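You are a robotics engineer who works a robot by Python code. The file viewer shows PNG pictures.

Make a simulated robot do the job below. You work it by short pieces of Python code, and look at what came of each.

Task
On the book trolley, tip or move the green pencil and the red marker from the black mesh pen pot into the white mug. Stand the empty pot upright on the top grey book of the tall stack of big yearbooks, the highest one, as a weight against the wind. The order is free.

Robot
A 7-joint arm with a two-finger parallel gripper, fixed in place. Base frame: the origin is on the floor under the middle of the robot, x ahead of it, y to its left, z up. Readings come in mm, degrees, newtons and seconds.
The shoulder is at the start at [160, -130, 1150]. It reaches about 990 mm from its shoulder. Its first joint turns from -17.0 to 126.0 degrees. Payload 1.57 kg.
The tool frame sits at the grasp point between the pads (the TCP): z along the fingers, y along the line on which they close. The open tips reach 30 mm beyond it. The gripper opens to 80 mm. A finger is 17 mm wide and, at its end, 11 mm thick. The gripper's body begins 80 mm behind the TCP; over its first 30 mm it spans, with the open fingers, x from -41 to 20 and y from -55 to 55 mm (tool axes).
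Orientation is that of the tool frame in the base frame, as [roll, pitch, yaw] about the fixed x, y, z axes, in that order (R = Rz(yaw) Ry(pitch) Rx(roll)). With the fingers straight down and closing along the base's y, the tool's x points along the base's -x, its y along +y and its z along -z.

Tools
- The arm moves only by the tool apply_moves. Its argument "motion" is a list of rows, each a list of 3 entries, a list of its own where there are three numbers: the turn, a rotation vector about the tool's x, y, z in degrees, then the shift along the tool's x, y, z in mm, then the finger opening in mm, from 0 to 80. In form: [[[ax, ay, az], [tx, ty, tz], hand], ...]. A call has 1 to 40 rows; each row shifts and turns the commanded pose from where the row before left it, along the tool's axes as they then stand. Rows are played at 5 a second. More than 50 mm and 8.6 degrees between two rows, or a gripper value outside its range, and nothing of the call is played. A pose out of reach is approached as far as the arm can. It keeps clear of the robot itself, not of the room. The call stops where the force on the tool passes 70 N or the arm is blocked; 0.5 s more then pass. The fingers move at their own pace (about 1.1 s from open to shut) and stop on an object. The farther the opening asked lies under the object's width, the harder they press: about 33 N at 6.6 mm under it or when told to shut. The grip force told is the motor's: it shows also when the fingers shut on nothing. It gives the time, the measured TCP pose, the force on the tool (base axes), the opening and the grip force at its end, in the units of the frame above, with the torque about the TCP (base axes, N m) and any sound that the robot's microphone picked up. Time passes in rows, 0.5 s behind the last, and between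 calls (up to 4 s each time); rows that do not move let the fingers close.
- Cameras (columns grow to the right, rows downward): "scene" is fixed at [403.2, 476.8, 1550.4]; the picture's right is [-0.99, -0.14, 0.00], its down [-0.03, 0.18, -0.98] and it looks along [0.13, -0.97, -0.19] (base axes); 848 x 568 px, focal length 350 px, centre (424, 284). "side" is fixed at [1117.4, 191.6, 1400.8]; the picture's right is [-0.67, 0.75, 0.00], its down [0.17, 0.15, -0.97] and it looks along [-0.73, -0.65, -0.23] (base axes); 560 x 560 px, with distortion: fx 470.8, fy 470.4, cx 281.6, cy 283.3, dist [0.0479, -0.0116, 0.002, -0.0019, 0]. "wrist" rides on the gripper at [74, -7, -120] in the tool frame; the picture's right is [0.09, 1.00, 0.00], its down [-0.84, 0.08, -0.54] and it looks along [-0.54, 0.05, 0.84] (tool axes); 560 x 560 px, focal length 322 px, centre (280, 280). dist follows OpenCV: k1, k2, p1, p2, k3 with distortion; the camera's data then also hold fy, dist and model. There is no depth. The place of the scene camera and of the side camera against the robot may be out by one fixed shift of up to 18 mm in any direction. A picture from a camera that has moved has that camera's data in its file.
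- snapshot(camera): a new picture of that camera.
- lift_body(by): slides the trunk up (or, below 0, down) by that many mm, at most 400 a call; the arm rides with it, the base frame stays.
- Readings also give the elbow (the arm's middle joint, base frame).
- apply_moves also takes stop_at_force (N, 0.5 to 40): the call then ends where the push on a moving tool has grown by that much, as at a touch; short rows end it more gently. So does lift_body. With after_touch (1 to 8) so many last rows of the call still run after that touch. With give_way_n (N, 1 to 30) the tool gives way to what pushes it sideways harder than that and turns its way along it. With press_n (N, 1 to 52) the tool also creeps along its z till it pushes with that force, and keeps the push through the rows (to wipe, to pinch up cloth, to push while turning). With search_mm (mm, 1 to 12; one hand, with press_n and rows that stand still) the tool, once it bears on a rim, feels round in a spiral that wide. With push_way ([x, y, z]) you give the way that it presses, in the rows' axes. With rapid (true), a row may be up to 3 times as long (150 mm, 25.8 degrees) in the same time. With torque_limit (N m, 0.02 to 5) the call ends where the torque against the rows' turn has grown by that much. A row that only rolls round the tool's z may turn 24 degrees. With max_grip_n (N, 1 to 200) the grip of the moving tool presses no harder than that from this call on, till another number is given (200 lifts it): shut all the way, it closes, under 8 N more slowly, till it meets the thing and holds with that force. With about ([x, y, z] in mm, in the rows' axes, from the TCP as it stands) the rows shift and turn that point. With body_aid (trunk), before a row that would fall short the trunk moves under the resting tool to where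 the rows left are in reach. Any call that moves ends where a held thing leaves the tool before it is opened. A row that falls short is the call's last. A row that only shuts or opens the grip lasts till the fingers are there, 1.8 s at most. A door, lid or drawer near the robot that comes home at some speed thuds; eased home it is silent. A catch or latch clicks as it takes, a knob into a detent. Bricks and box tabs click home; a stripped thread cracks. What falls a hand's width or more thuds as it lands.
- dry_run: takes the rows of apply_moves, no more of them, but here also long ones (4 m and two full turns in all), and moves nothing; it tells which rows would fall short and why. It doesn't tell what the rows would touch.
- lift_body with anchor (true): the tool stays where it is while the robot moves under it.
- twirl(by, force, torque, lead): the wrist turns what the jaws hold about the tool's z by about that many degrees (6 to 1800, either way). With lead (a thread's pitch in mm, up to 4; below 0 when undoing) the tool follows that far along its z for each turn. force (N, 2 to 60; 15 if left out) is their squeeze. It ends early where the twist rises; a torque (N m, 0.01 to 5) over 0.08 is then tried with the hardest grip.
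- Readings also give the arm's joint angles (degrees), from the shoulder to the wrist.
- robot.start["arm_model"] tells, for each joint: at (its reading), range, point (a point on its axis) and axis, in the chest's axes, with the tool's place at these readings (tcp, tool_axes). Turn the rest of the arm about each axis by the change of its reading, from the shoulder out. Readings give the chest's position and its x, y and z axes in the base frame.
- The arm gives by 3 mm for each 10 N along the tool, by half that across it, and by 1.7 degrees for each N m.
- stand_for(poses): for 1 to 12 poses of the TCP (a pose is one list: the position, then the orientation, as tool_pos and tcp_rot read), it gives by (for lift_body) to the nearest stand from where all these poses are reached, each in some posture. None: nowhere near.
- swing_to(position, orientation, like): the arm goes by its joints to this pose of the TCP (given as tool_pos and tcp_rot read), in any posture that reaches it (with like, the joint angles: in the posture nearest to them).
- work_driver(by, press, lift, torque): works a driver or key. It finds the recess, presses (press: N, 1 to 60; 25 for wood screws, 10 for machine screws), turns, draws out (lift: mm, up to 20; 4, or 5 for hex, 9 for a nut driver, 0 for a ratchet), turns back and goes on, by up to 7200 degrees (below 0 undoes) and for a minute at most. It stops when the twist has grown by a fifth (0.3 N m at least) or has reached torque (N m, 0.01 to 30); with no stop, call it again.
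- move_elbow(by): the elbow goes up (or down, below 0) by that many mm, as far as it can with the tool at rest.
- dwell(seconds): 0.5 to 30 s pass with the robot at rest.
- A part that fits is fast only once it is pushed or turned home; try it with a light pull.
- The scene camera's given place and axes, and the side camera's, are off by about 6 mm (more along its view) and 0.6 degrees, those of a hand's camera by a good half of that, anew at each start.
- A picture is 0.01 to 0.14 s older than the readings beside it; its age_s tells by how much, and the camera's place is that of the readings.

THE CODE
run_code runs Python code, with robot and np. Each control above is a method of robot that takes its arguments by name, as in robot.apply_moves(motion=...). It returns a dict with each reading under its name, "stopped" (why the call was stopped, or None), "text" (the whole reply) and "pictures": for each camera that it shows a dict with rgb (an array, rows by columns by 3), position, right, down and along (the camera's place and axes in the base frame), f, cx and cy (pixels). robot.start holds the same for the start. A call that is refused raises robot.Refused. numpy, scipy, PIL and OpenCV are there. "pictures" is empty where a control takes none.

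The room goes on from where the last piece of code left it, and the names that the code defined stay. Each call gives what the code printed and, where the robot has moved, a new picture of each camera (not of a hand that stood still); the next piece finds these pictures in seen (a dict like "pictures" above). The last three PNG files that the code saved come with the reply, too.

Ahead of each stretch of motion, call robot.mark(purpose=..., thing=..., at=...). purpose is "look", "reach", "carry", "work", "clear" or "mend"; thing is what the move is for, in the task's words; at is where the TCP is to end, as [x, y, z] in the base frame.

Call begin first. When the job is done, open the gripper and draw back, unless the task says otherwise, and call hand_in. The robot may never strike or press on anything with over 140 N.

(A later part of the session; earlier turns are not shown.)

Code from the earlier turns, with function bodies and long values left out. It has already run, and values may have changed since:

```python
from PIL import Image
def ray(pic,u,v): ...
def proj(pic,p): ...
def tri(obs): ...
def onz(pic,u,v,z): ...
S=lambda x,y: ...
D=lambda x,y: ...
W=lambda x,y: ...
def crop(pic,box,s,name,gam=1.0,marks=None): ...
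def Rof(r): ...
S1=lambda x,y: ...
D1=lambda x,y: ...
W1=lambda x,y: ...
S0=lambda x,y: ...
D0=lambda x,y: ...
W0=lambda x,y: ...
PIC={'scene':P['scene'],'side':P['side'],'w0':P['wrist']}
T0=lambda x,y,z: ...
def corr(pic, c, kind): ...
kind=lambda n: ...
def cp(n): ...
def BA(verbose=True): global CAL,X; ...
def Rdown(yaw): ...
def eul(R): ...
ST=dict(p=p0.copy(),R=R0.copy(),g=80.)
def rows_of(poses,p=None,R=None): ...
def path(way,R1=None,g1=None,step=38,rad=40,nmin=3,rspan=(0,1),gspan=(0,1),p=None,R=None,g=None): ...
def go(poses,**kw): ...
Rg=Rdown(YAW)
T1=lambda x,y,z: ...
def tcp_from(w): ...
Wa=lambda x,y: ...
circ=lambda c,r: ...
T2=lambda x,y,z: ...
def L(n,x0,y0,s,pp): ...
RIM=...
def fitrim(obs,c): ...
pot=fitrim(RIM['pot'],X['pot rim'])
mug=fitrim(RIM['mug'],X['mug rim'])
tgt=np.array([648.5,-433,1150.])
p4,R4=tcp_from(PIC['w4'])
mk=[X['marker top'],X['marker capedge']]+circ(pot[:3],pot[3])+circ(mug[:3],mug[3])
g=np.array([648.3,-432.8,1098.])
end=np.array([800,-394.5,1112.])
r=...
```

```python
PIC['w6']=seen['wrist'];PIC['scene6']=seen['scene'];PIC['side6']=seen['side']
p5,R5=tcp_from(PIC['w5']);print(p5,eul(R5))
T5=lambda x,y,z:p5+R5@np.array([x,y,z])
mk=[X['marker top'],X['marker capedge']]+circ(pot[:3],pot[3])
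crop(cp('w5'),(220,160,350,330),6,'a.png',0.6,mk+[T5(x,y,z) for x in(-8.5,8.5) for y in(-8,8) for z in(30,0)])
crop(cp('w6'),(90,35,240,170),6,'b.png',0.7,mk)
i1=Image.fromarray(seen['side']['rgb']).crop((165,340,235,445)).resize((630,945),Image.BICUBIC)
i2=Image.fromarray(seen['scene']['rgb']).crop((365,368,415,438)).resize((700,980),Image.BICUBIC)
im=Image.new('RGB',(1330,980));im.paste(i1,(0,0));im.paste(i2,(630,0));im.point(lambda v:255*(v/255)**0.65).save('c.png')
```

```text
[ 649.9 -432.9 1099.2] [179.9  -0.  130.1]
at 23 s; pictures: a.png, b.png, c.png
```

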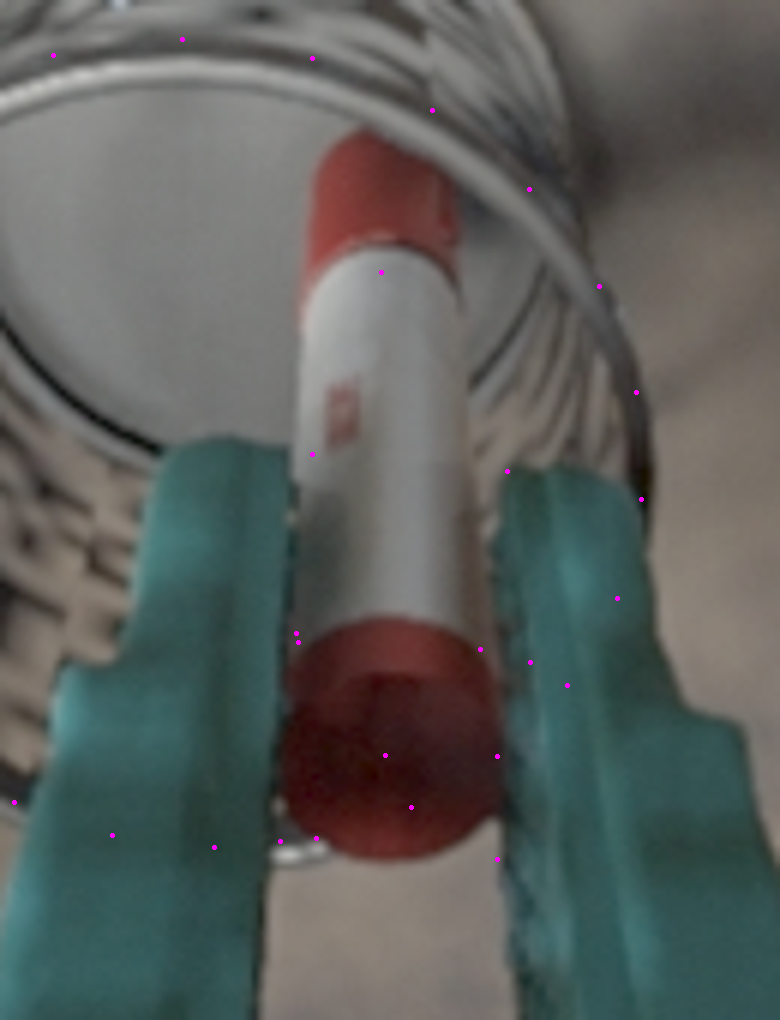

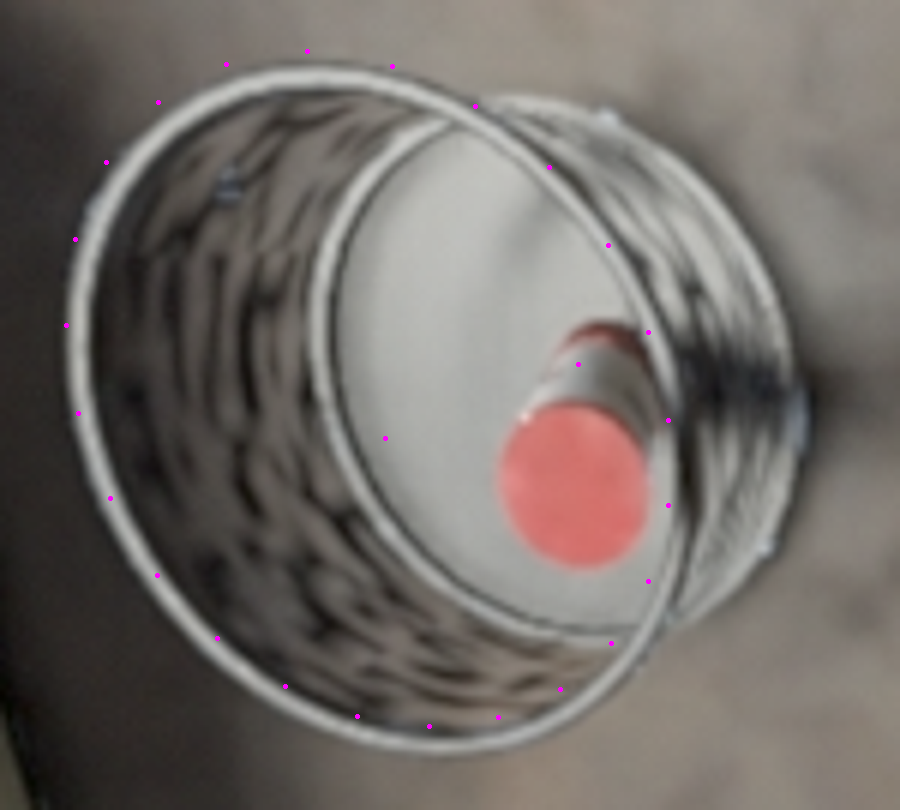

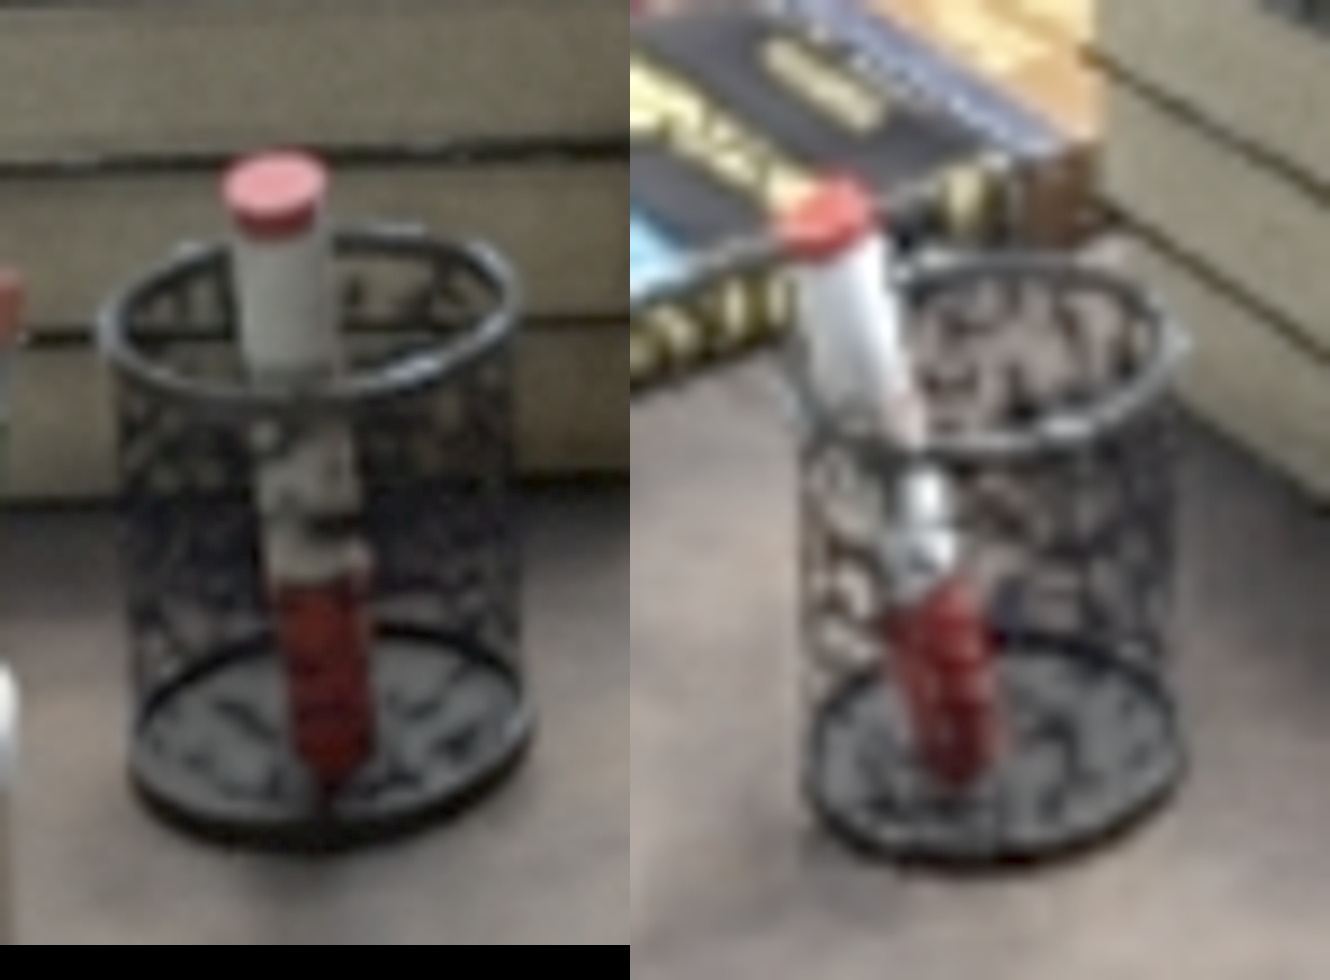

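```python
Sd=lambda x,y:(cp('side6'),165+x/9,340+y/9)
Sc=lambda x,y:(cp('scene6'),365+(x-630)/14,368+y/14)
mt,e=tri([Sd(275,183),Sc(825,210),(cp('w6'),90+573/6,35+487/6)]);print(mt,e)
mc,e=tri([Sd(320,572),Sc(938,592)]);print(mc,e)
mb,e=tri([Sd(332,775),Sc(965,775)]);print(mb,e)
print(tri([Sd(275,183),Sc(825,210)]))
ax=(mt-mb)/np.linalg.norm(mt-mb);print(np.round(ax,3).tolist(),np.degrees(np.arccos(ax[2])),np.degrees(np.arctan2(ax[1],ax[0])),np.linalg.norm(mt-mb))
RIM['pot']+=L('w4',190,115,3,[(210,103),(42,255),(392,270),(230,436),(80,160),(340,152)])+L('w5',220,160,6,[(180,70),(420,130),(645,470)])
pot=fitrim(RIM['pot'],pot[:3])
pot6=fitrim(L('w6',90,35,6,[(310,77),(78,330),(430,746),(682,480),(520,140),(200,630),(110,180),(630,660)])+L('side6',165,340,9,[(108,330),(300,397),(512,300),(390,237),(190,257),(425,365),(140,368)]),pot[:3])
print(proj(cp('w6'),[mb,mc])*6-np.array([90,35])*6)
```

```text
[ 663.2 -421.4 1099.9] [1.4, 1.0, 2.2]
[ 644.7 -434.5 1009.8] [0.5, 0.5]
[ 641.3 -438.2  964.6] [0.6, 0.6]
(array([ 662. , -420.7, 1100.1]), [0.1, 0.1])
[0.159, 0.122, 0.98] 11.548267628832228 37.4711123024125 138.01302949256433
[ 637.5 -445.1 1059.2   38.8] [-0.   0.4  0.9 -0.1  0.1 -0.9 -0.5  0.1 -0.2  0.6  0.4  0.3  0.3 -0.7
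 -0.9  0.8  1.5  0.4  1.2 -0.6 -1.6 -0.8  3.3  1.2  0.5 -3.8  0.  -1.5
  2.4  0.5 -1.3 -0.4  0.5  0.8 -0.9 -0.1 -1.8 -1.4  0.2]
[ 639.1 -444.8 1060.    39. ] [-1.4 -0.3  1.1 -0.   0.   0.5  0.2  1.2 -2.2  1.2  2.1 -0.1 -0.3 -0.8
 -2.3]
[[603.6 358.8]
 [564.7 375. ]]
at 23 s; pictures: none, as the robot has not moved
```

```python
mt=np.array([662.8,-421.3,1100.])
z=-ax; x=Rg[:,0]-z*(Rg[:,0]@z); x/=np.linalg.norm(x); Rm=np.stack([x,np.cross(z,x),z],1); print(eul(Rm))
ST['p']=np.array([749.1,-408.6,1230.8]);ST['R']=Rof([180,-0.1,130.2]);ST['g']=0
pg=mt+ax*45
robot.mark(purpose='mend',thing='red marker',at=pg.round().tolist())
r=go(path([mt+ax*95,pg],Rm,36,step=26,rad=40,rspan=(0,0.8),gspan=(0,0.6)),max_grip_n=200)
```

```text
[-168.5   -0.5  129.9]
time_s: 24.4
tool_pos: [667.6, -417.2, 1145.6]
tcp_rot: [-168.3, -0.5, 130.1]
contact_force: [-0.1, 0.2, 0.6]
moment: [-0.01, -0.02, -0.02]
gripper_width: 36.6
grip_force: 0.1
joint angles: [22.8, 33.8, -4.2, 78.0, -8.5, 73.6, 26.3]
elbow: [396.3, -233.9, 1462.9]
joints allow a turn about the tool's z of: [190.0, -220.0]
trunk travel left (down, up): [-725.0, 65.0]
chest position: [161.2, -0.5, 1148.5]
chest axes: [[1.0, 0.0, -0.0006], [0.0, 1.0, 0.0001], [0.0006, -0.0001, 1.0]]
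aim [ 669.9 -415.8 1144.1] [-168.5   -0.5  129.9]
at 24 s; pictures: scene, wrist, side
```

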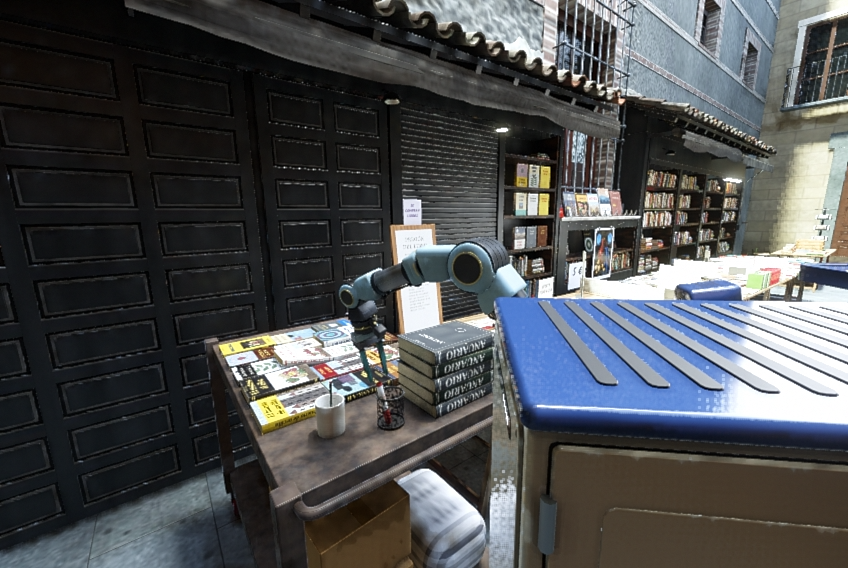

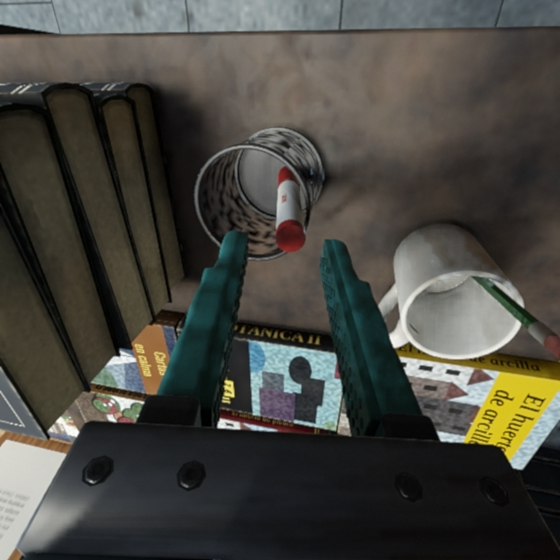

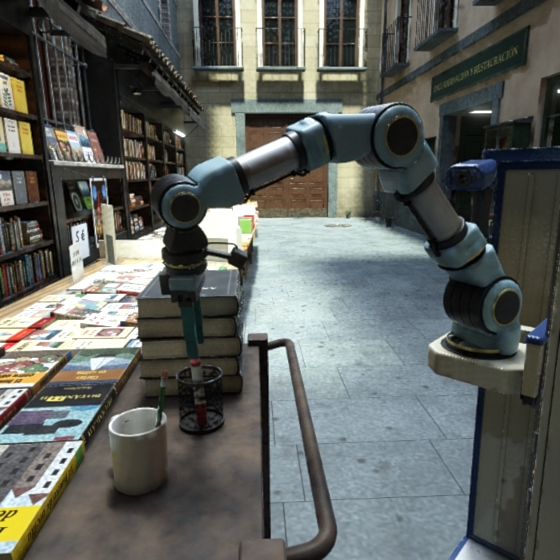

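```python
PIC['w7']=seen['wrist'];PIC['scene7']=seen['scene'];PIC['side7']=seen['side']
p7,R7=tcp_from(PIC['w7']);print(p7,eul(R7))
T7=lambda x,y,z:p7+R7@np.array([x,y,z])
mk=[mt,mc,mb]+circ(pot[:3],pot[3])+[T7(x,y,30) for x in(-8.5,8.5) for y in(-18.5,18.5)]
crop(cp('w7'),(185,115,365,295),5,'a.png',0.7,mk)
crop(cp('side7'),(160,310,240,440),7,'b.png',0.7,mk)
crop(cp('scene7'),(350,350,415,438),10,'c.png',0.7,mk)
m2=tri([Sd(275,183),Sc(825,210),(cp('w7'),291,237)]);print(m2,R7.T@(m2[0]-p7))
```

```text
[ 669.2 -417.2 1148.2] [-168.4   -0.4  130. ]
(array([ 662.5, -421. , 1100.2]), [0.6, 0.5, 1.0]) [ 1.1  2.2 48.6]
at 24 s; pictures: a.png, b.png, c.png
```

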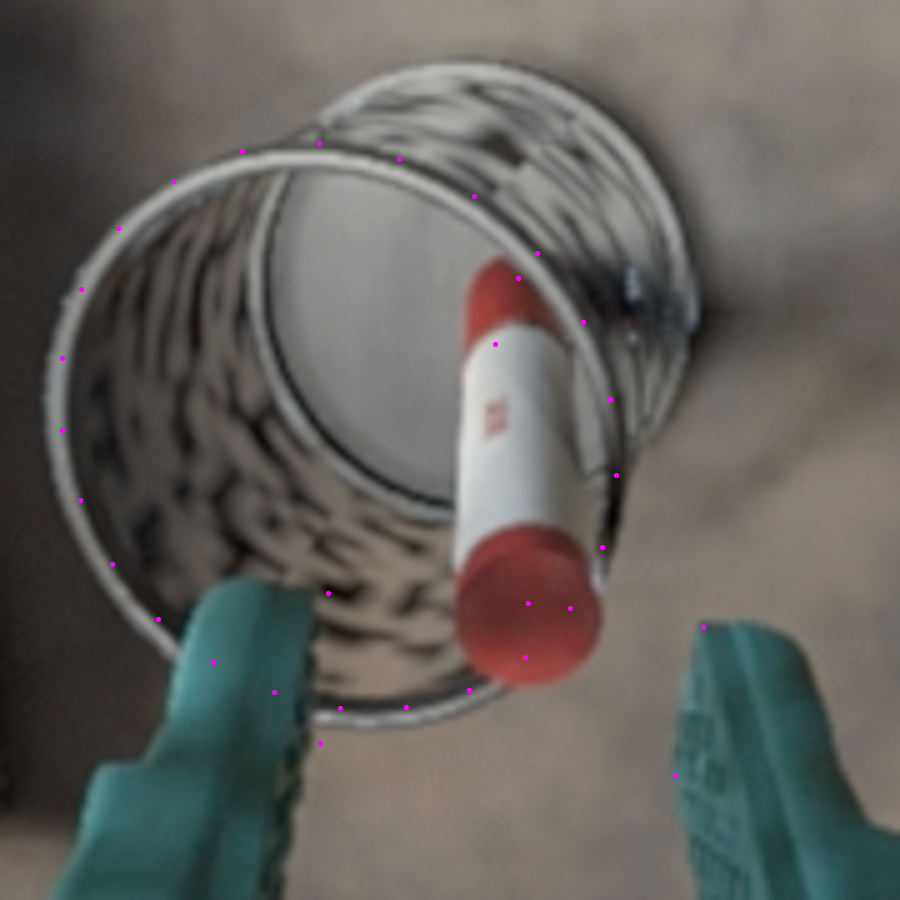

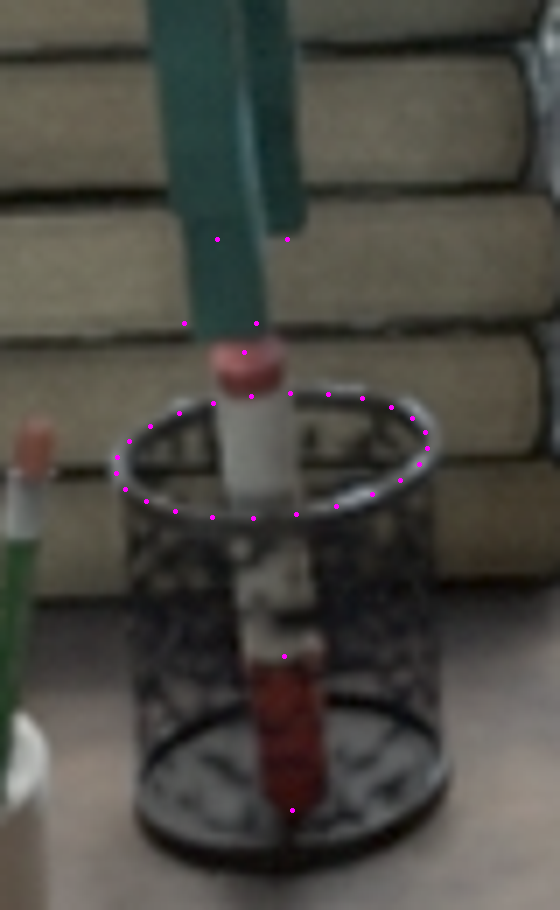

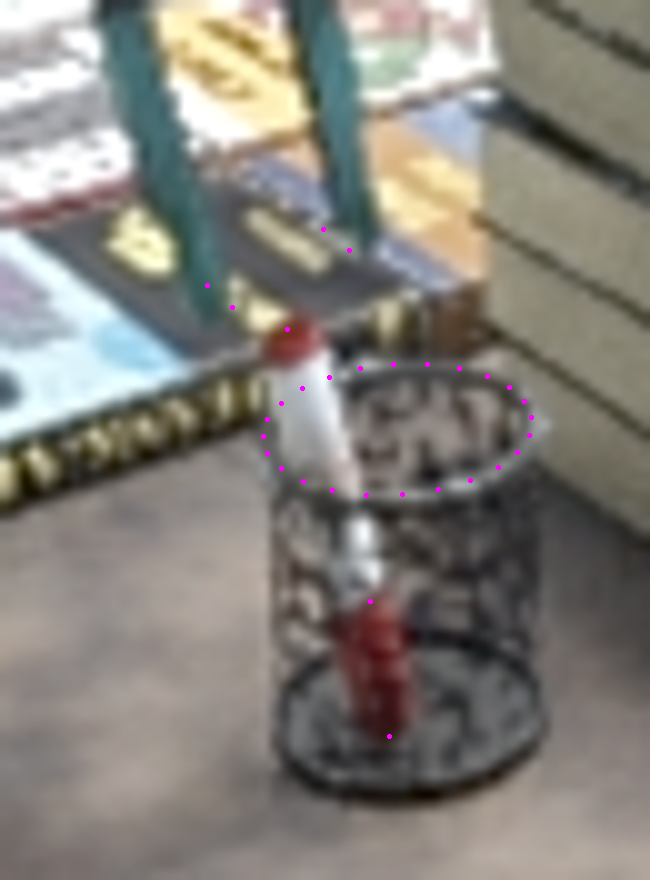

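```python
ST['p']=np.array([668.5,-417,1146.5]);ST['R']=Rm
g=ST['p']+Rm@np.array([0.5,2.0,51.5]);print(g)
robot.mark(purpose='mend',thing='red marker',at=g.round().tolist())
r=go(path([g],g1=28,step=20)+[(g,Rm,28),(g,Rm,0),(g,Rm,0)])
```

```text
[ 661.5 -421.6 1095.6]
time_s: 26.5
tool_pos: [662.2, -421.0, 1095.2]
tcp_rot: [-168.2, -0.7, 130.0]
contact_force: [-0.6, -0.6, -0.5]
mean force: [0.06, 0.0, -0.32]
moment: [0.04, -0.02, -0.02]
gripper_width: 15.8
grip_force: 33.0
joint angles: [23.2, 36.0, -4.5, 82.9, -8.7, 66.7, 26.8]
elbow: [404.7, -236.0, 1452.0]
joints allow a turn about the tool's z of: [190.0, -230.0]
trunk travel left (down, up): [-725.0, 65.0]
chest position: [161.2, -0.5, 1148.5]
chest axes: [[1.0, 0.0, -0.0006], [0.0, 1.0, 0.0001], [0.0006, -0.0001, 1.0]]
aim [ 661.5 -421.6 1095.6] [-168.5   -0.5  129.9]
at 27 s; pictures: scene, wrist, side
```

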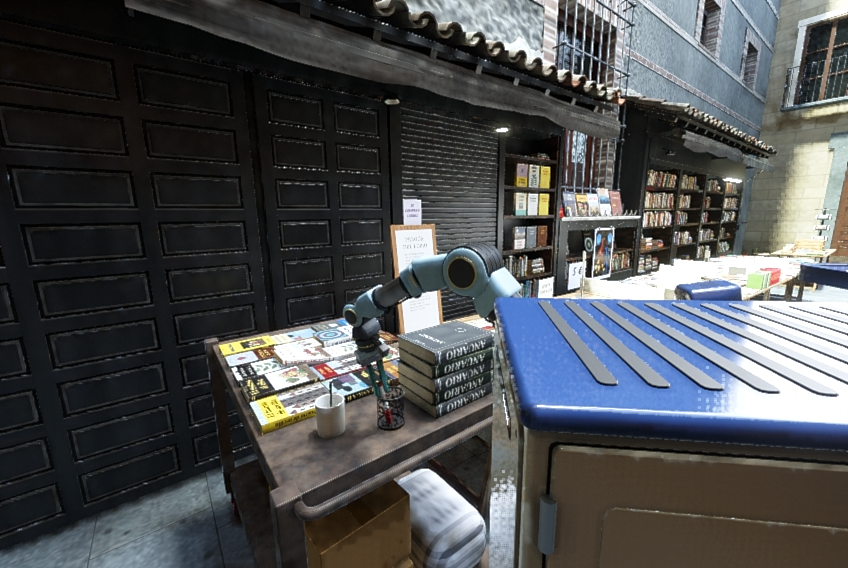

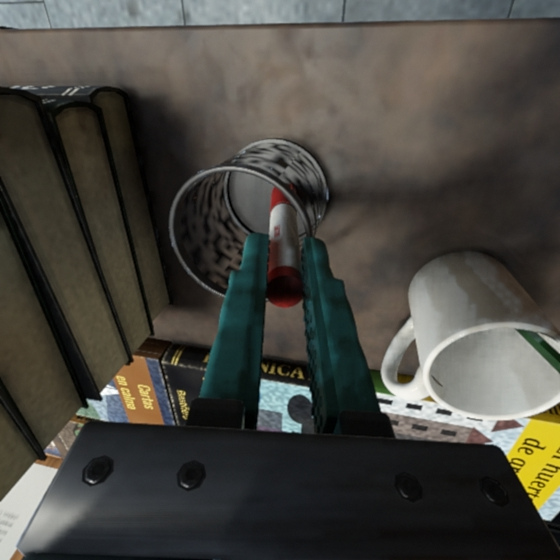

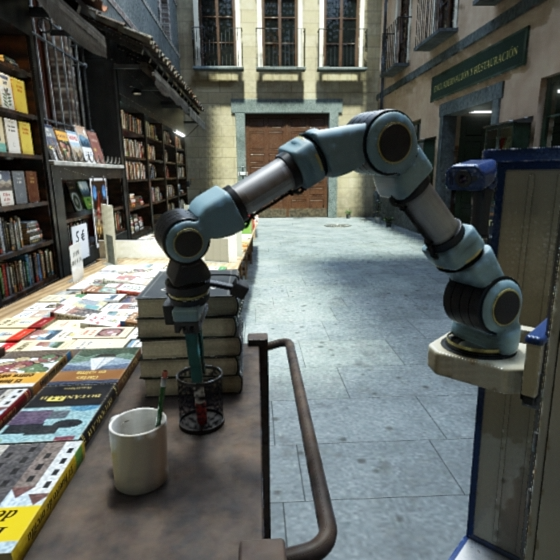

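```python
PIC['w8']=seen['wrist']
ST['p']=g.copy();ST['R']=Rm
h=g+[-2,-1.5,80]
robot.mark(purpose='carry',thing='red marker',at=h.round().tolist())
r=go(path([h],step=18))
s=robot.snapshot(camera='wrist')
PIC['w9']=s['pictures']['wrist']
im=Image.new('RGB',(1200,900))
for i,n in enumerate(['w8','w9']): im.paste(Image.fromarray(PIC[n]['rgb']).crop((235,170,335,320)).resize((600,900),Image.BICUBIC),(600*i,0))
im.point(lambda v:255*(v/255)**0.65).save('a.png')
```

```text
time_s: 28.2
tool_pos: [659.2, -421.5, 1176.0]
tcp_rot: [-168.2, -0.7, 130.0]
contact_force: [-0.5, 0.4, 0.1]
moment: [0.03, -0.02, -0.01]
gripper_width: 15.8
grip_force: 33.1
joint angles: [23.3, 32.0, -4.6, 76.3, -8.4, 77.1, 24.9]
elbow: [382.3, -231.1, 1471.7]
joints allow a turn about the tool's z of: [190.0, -220.0]
trunk travel left (down, up): [-725.0, 65.0]
chest position: [161.1, -0.4, 1148.5]
chest axes: [[1.0, 0.0, -0.0006], [0.0, 1.0, 0.0001], [0.0006, -0.0001, 1.0]]
aim [ 659.5 -423.1 1175.6] [-168.5   -0.5  129.9]
at 28 s; pictures: scene, wrist, side, a.png
```

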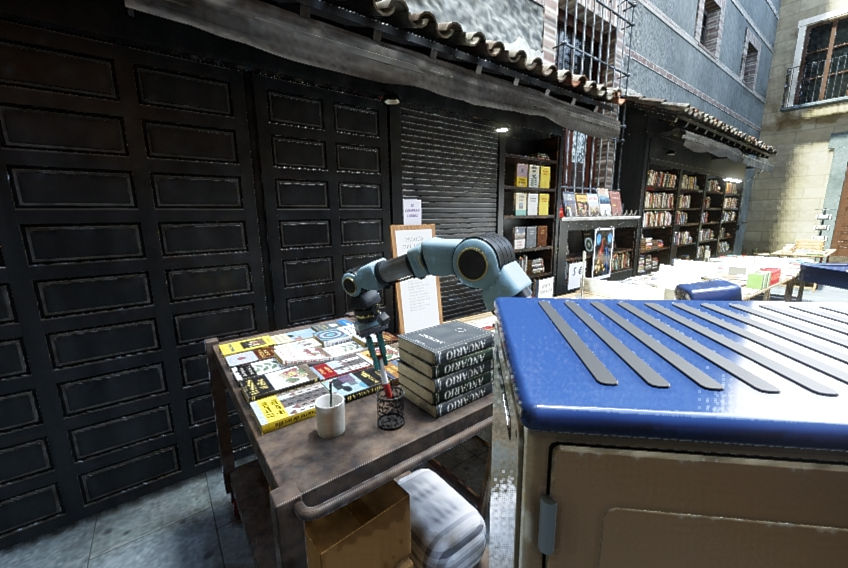

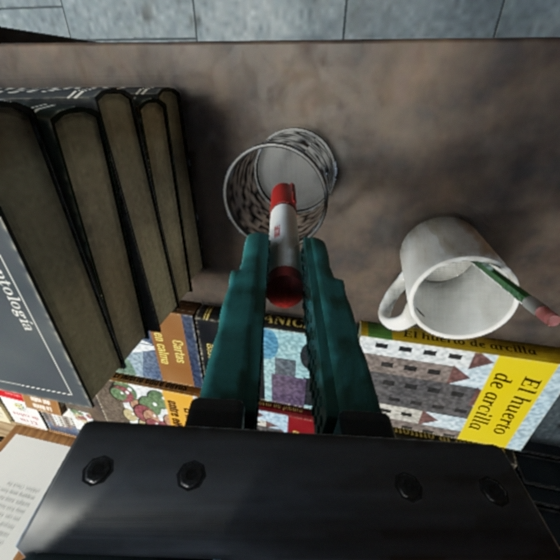

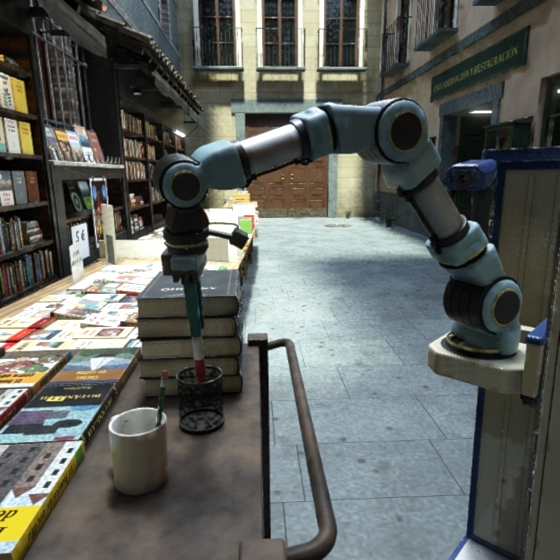

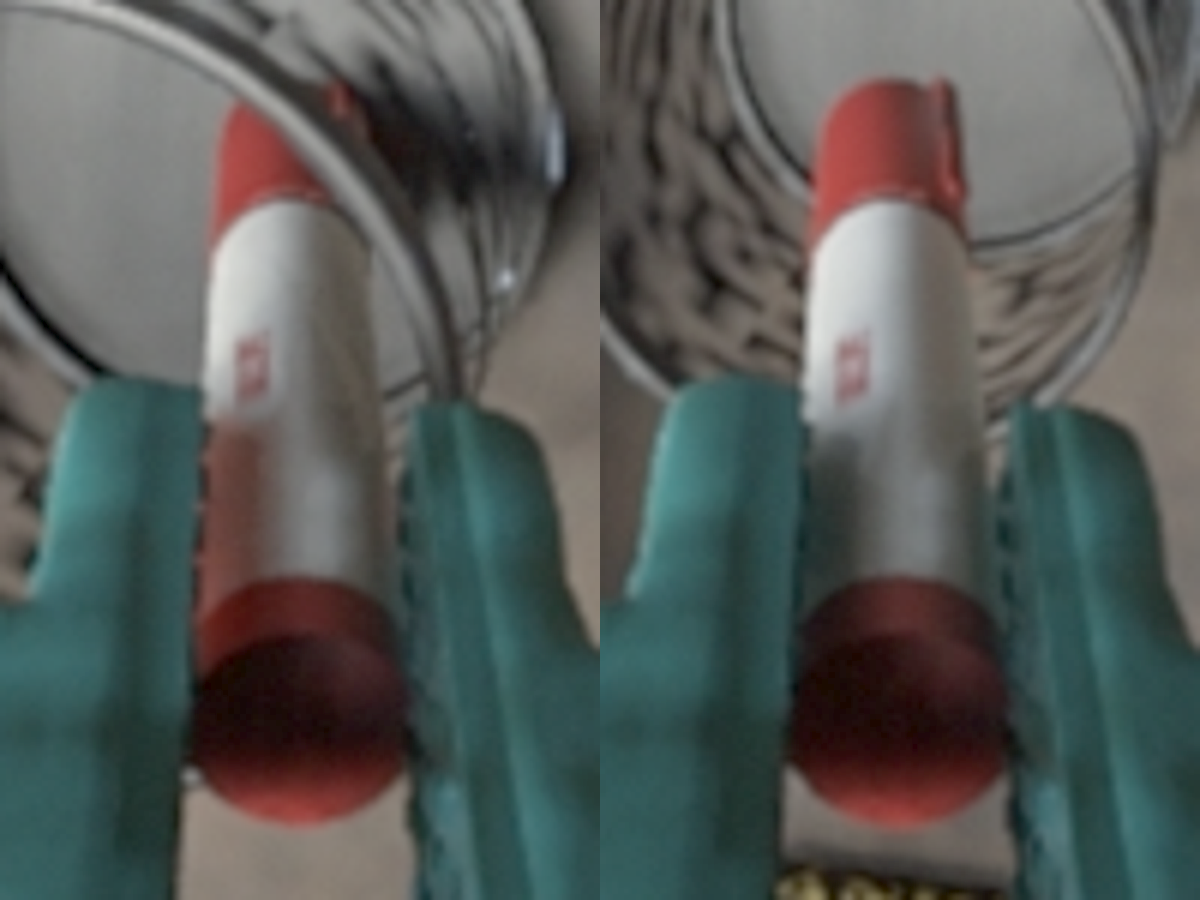

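```python
ST['p']=np.array([659.4,-422.3,1175.8]);ST['R']=Rm
end=np.array([800,-394.5,1113.])
robot.mark(purpose='carry',thing='red marker',at=[800,-394.5,1101])
pl=path([[659.4,-422.3,1230],[end[0],end[1],1230],end],Rg,step=24,rad=[30,36],rspan=(0.12,0.55))
r=go(pl)
if not r['stopped']:
    ST['p']=end.copy();ST['R']=Rg
    r=go([(end-[0,0,3.5*i],Rg,0) for i in range(1,7)],stop_at_force=2)
```

```text
time_s: 31.6
tool_pos: [799.9, -393.9, 1112.1]
tcp_rot: [-179.7, -0.2, 130.1]
contact_force: [-0.1, -0.1, 0.7]
moment: [0.0, 0.0, 0.03]
gripper_width: 15.8
grip_force: 33.2
joint angles: [22.1, 50.4, -0.6, 52.1, 0.4, 77.7, 27.4]
elbow: [472.6, -257.7, 1379.4]
joints allow a turn about the tool's z of: [160.0, -220.0]
trunk travel left (down, up): [-725.0, 65.0]
chest position: [161.3, -0.5, 1148.5]
chest axes: [[1.0, 0.0, -0.0007], [0.0, 1.0, 0.0002], [0.0007, -0.0002, 1.0]]
aim [ 800.  -394.5 1113. ] [180.   0. 130.]
time_s: 33.2
tool_pos: [799.3, -394.6, 1099.0]
tcp_rot: [-179.8, -0.2, 130.1]
contact_force: [-0.1, -0.3, 0.0]
moment: [0.04, 0.03, -0.01]
gripper_width: 15.8
grip_force: 33.2
joint angles: [22.1, 50.5, -0.6, 53.9, 0.4, 75.8, 27.3]
elbow: [470.8, -256.8, 1374.8]
joints allow a turn about the tool's z of: [160.0, -220.0]
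trunk travel left (down, up): [-725.0, 65.0]
chest position: [161.2, -0.5, 1148.4]
chest axes: [[1.0, 0.0, -0.0006], [0.0, 1.0, 0.0001], [0.0006, -0.0001, 1.0]]
stopped in row 5: the force on the tool changed by as much as was asked; the commanded pose now lies on the row's line, as far along as the tool got
aim [ 800.  -394.5 1092. ] [180.   0. 130.]
at 33 s; pictures: scene, wrist, side
```

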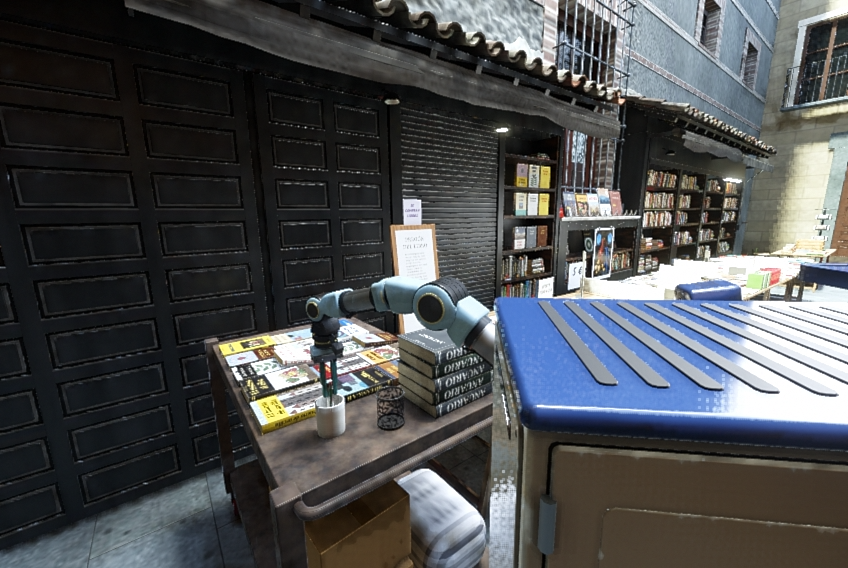

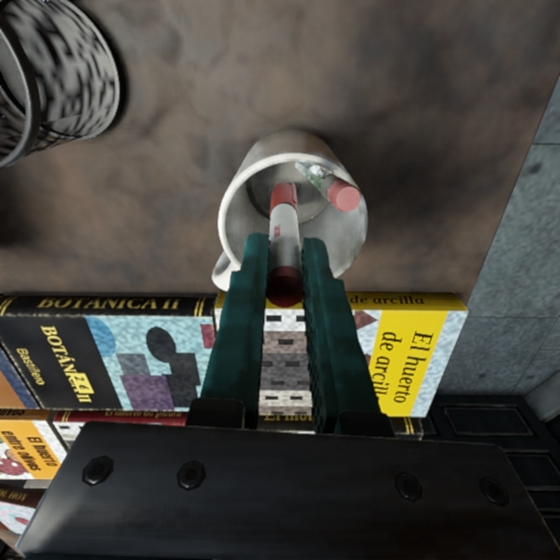

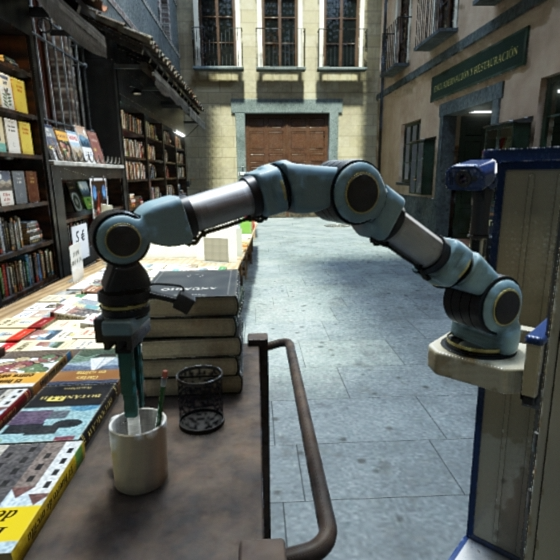

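```python
a=np.array([799.7,-394.5,1099.3]);ST['p']=a.copy();ST['R']=Rg;ST['g']=32
up=np.array([799.7,-394.5,1160.])
robot.mark(purpose='clear',thing='red marker',at=up.round().tolist())
r=go([(a,Rg,20),(a,Rg,27),(a,Rg,32)]+path([up],step=28))
ST['p']=up.copy();ST['R']=Rg
n=Rg[:,1]
pg=np.r_[(np.array([638,-445,0])+38.3*n)[:2],1108.]
robot.mark(purpose='reach',thing='black mesh pen pot',at=pg.round().tolist())
r=go(path([[pg[0],pg[1],1165],pg],step=32,rad=50))
```

```text
time_s: 35.9
tool_pos: [800.0, -393.4, 1158.7]
tcp_rot: [-179.7, -0.3, 130.1]
contact_force: [0.2, -0.1, 0.0]
moment: [0.0, 0.01, 0.0]
gripper_width: 31.5
grip_force: 0.0
joint angles: [22.1, 50.0, -0.7, 45.3, 0.4, 85.1, 27.4]
elbow: [467.3, -254.5, 1381.0]
joints allow a turn about the tool's z of: [160.0, -210.0]
trunk travel left (down, up): [-725.0, 65.0]
chest position: [161.3, -0.5, 1148.5]
chest axes: [[1.0, 0.0, -0.0007], [0.0, 1.0, 0.0002], [0.0007, -0.0002, 1.0]]
aim [ 799.7 -394.5 1160. ] [180.   0. 130.]
time_s: 37.9
tool_pos: [666.7, -420.2, 1109.6]
tcp_rot: [-179.7, -0.3, 130.1]
contact_force: [0.0, 0.3, 0.3]
moment: [0.01, 0.02, 0.01]
gripper_width: 31.5
grip_force: 0.0
joint angles: [28.8, 32.8, -1.4, 85.0, 0.7, 62.5, 19.7]
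elbow: [381.4, -254.2, 1468.1]
joints allow a turn about the tool's z of: [190.0, -230.0]
trunk travel left (down, up): [-725.0, 65.0]
chest position: [161.1, -0.5, 1148.5]
chest axes: [[1.0, -0.0001, -0.0005], [0.0001, 1.0, 0.0002], [0.0005, -0.0002, 1.0]]
aim [ 667.3 -420.4 1108. ] [180.   0. 130.]
at 38 s; pictures: scene, wrist, side
```

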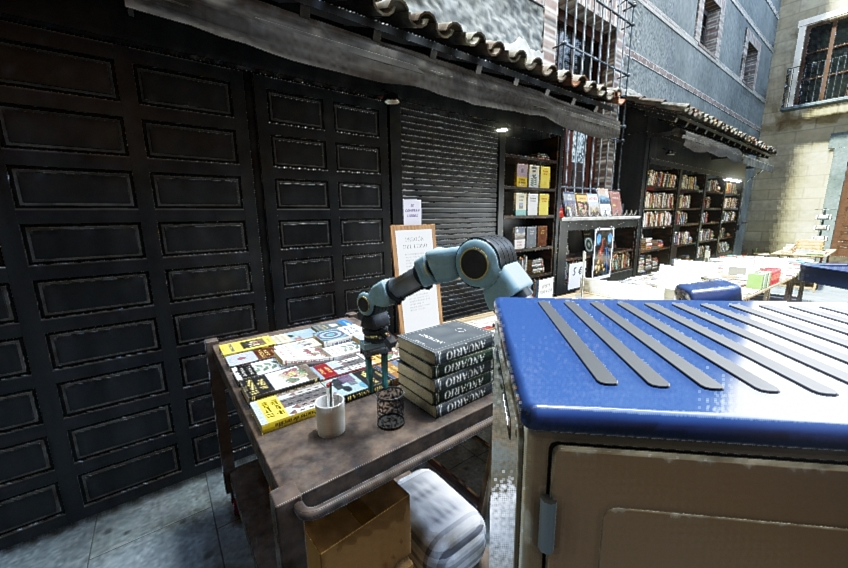

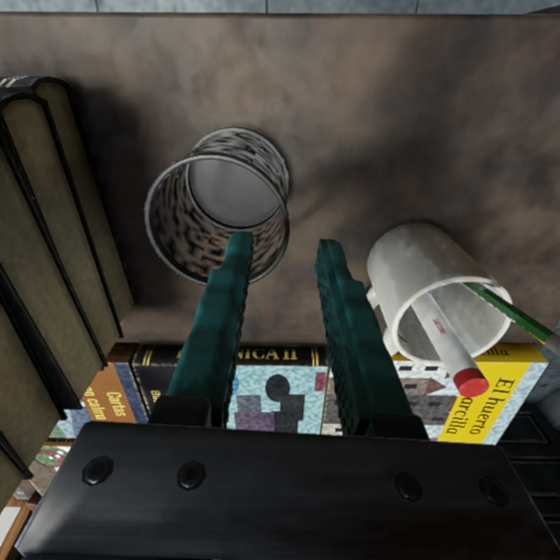

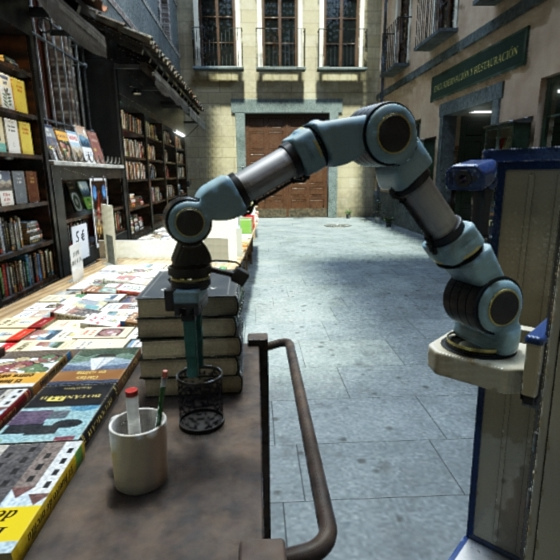

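```python
PIC['w10']=seen['wrist'];PIC['scene10']=seen['scene'];PIC['side10']=seen['side']
pa,Ra=tcp_from(PIC['w10']);print(pa,eul(Ra))
Ta=lambda x,y,z:pa+Ra@np.array([x,y,z])
mk=circ(pot[:3],pot[3])+[Ta(x,y,30) for x in(-8.5,8.5) for y in(-16.5,16.5)]+[Ta(0,0,49)]
crop(cp('w10'),(135,115,355,300),5,'a.png',0.7,mk)
bk=[X['book c%d'%i] for i in (1,2,3,4)];bc=np.mean(bk,0);print(bc)
crop(cp('scene'),(390,310,505,375),9,'b.png',0.8,bk+circ(bc,40))
crop(cp('side'),(125,255,255,320),8,'c.png',0.8,bk+circ(bc,40))
```

```text
[ 667.3 -419.7 1110.4] [-179.8   -0.2  130. ]
[ 486.4 -646.1 1173.3]
at 38 s; pictures: a.png, b.png, c.png
```

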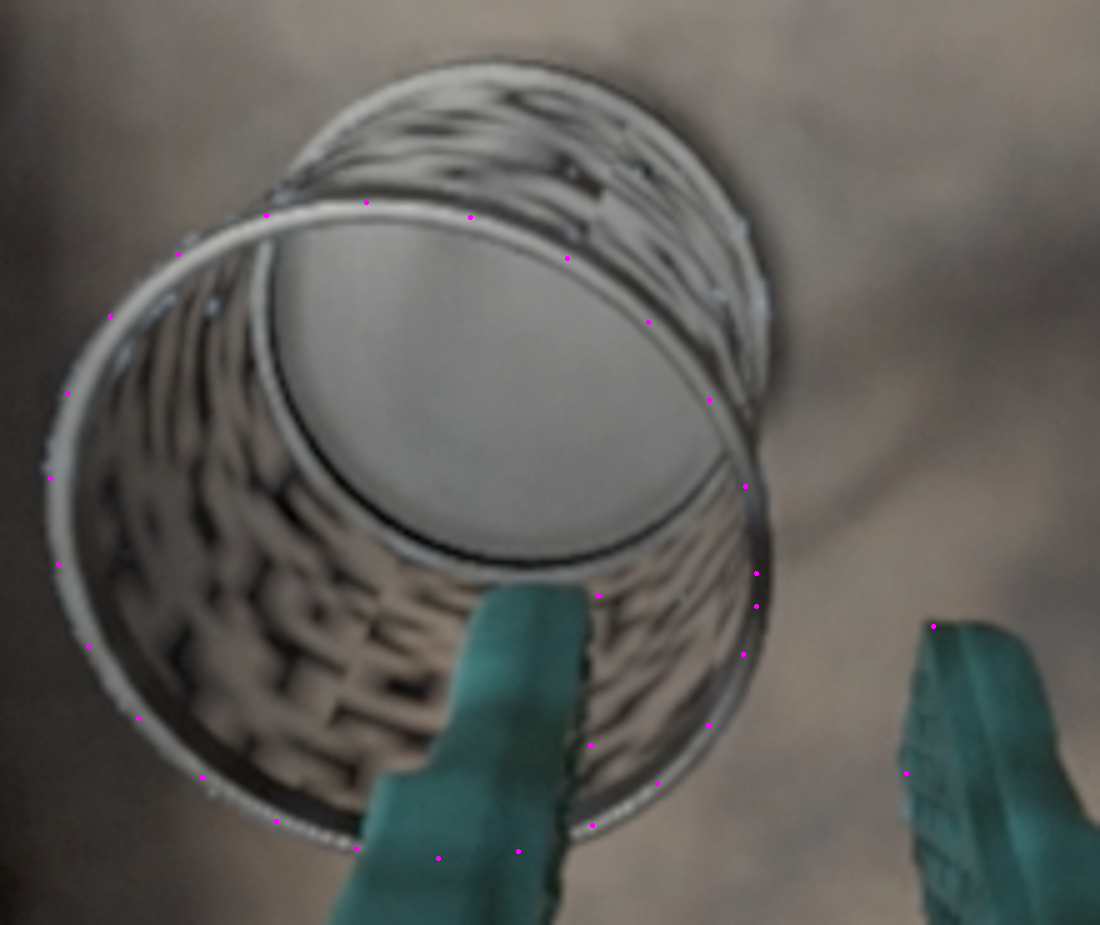

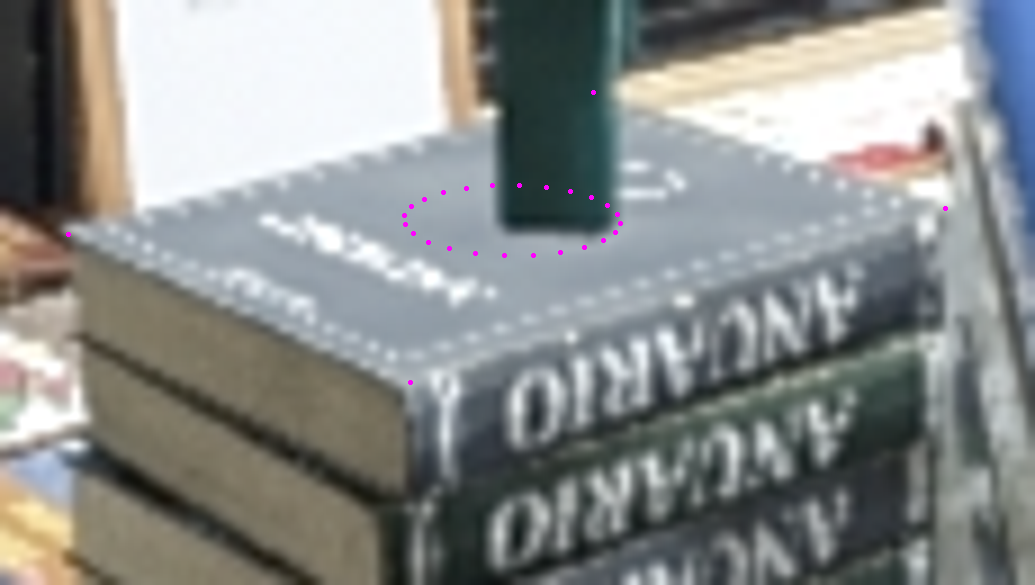

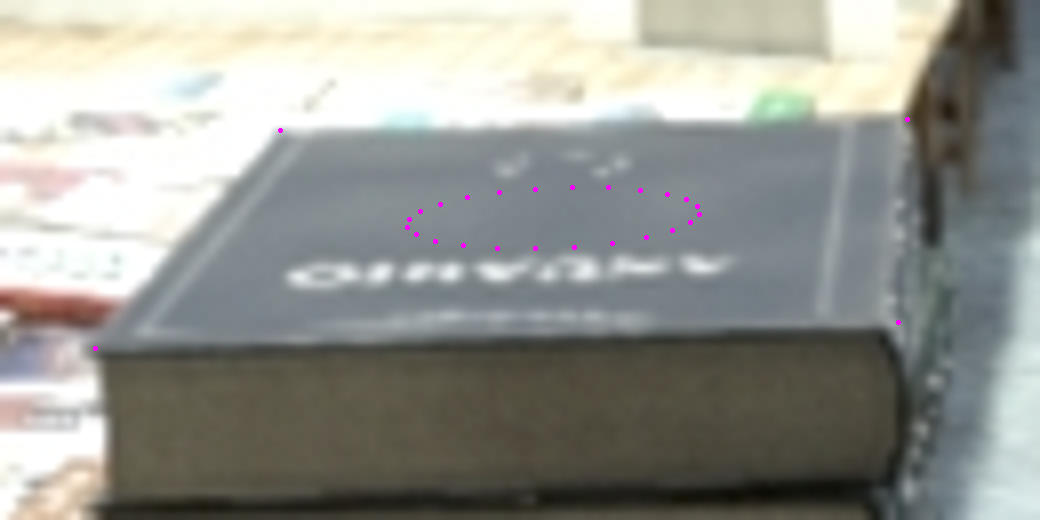

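```python
ST['p']=np.array([667.1,-420,1109.5]);ST['R']=Rof([-179.75,-0.25,130.05])
g=np.array([667.3,-420.2,1040.])
robot.mark(purpose='reach',thing='black mesh pen pot',at=g.round().tolist())
r=go(path([g],Rg,g1=14,step=22,gspan=(0.2,1))+[(g,Rg,14),(g,Rg,0),(g,Rg,0)])
```

```text
time_s: 40.0
tool_pos: [667.5, -421.6, 1037.5]
tcp_rot: [-180.0, 0.3, 130.0]
contact_force: [-0.3, -0.4, 1.5]
mean force: [-0.1, -0.1, 0.81]
moment: [0.0, 0.03, -0.01]
gripper_width: 2.7
grip_force: 33.0
joint angles: [28.8, 37.2, -1.4, 89.8, 0.9, 52.7, 19.5]
elbow: [398.2, -262.4, 1447.0]
joints allow a turn about the tool's z of: [190.0, -230.0]
trunk travel left (down, up): [-725.0, 65.0]
chest position: [161.1, -0.5, 1148.6]
chest axes: [[1.0, 0.0, -0.0005], [0.0, 1.0, 0.0001], [0.0005, -0.0001, 1.0]]
aim [ 667.3 -420.2 1040. ] [180.   0. 130.]
at 40 s; pictures: scene, wrist, side
```

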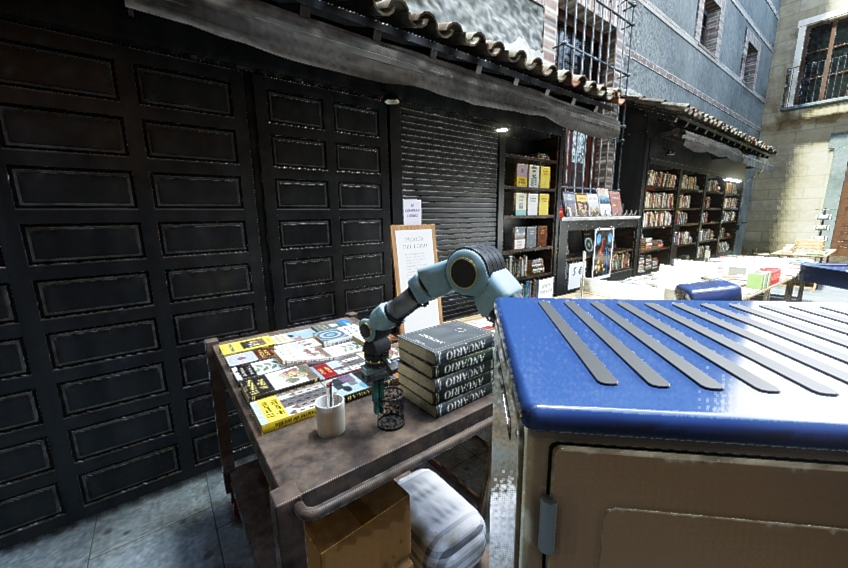

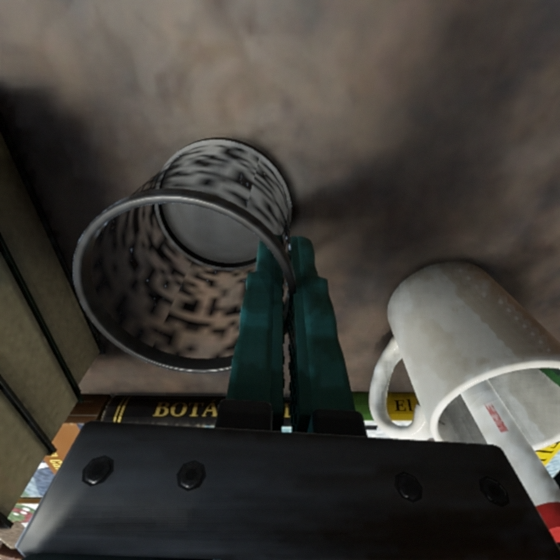

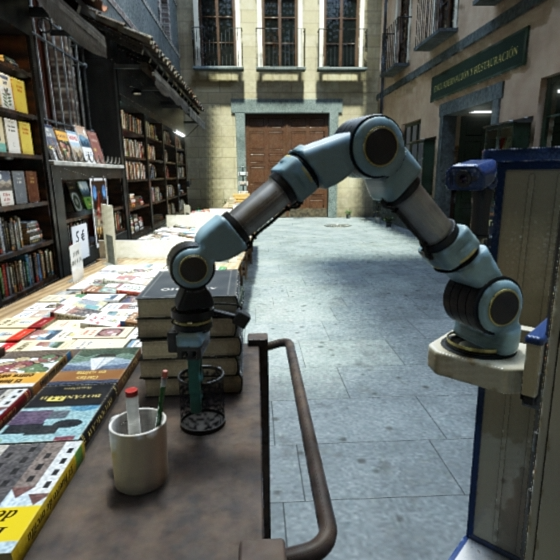

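```python
PIC['w11']=seen['wrist'];PIC['side11']=seen['side'];PIC['scene11']=seen['scene']
ST['p']=g.copy();ST['R']=Rg
end=np.r_[(np.array([488,-646,0])+38.5*n)[:2],1268.]
pl=path([[g[0],g[1],1295],[end[0],end[1],1295],end],step=28,rad=[60,26])
print(robot.dry_run(motion=rows_of(pl))['text'])
# least height of the pot's foot over the stack while it is within 15 mm of the stack's face
nn=np.array([0.686,0.727]);print(min(q[0][2]-75-1173 for q in pl if (q[0][:2]-38.5*n[:2]-[507,-482])@nn-41<25))
robot.mark(purpose='carry',thing='black mesh pen pot',at=[round(end[0]),round(end[1]),1246])
r=go(pl)
```

```text
every row is in reach
20.0
time_s: 44.5
tool_pos: [517.6, -620.6, 1265.9]
tcp_rot: [179.9, 0.3, 130.0]
contact_force: [0.4, 0.1, -0.6]
moment: [0.01, -0.02, -0.06]
gripper_width: 2.5
grip_force: 33.2
joint angles: [51.1, 32.0, -5.4, 61.0, 3.0, 86.8, -5.9]
elbow: [311.4, -323.0, 1468.0]
joints allow a turn about the tool's z of: [190.0, -180.0]
trunk travel left (down, up): [-725.0, 65.0]
chest position: [161.0, -0.8, 1148.5]
chest axes: [[1.0, -0.0001, -0.0004], [0.0001, 1.0, 0.0004], [0.0004, -0.0004, 1.0]]
aim [ 517.5 -621.3 1268. ] [180.   0. 130.]
at 44 s; pictures: scene, wrist, side
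```

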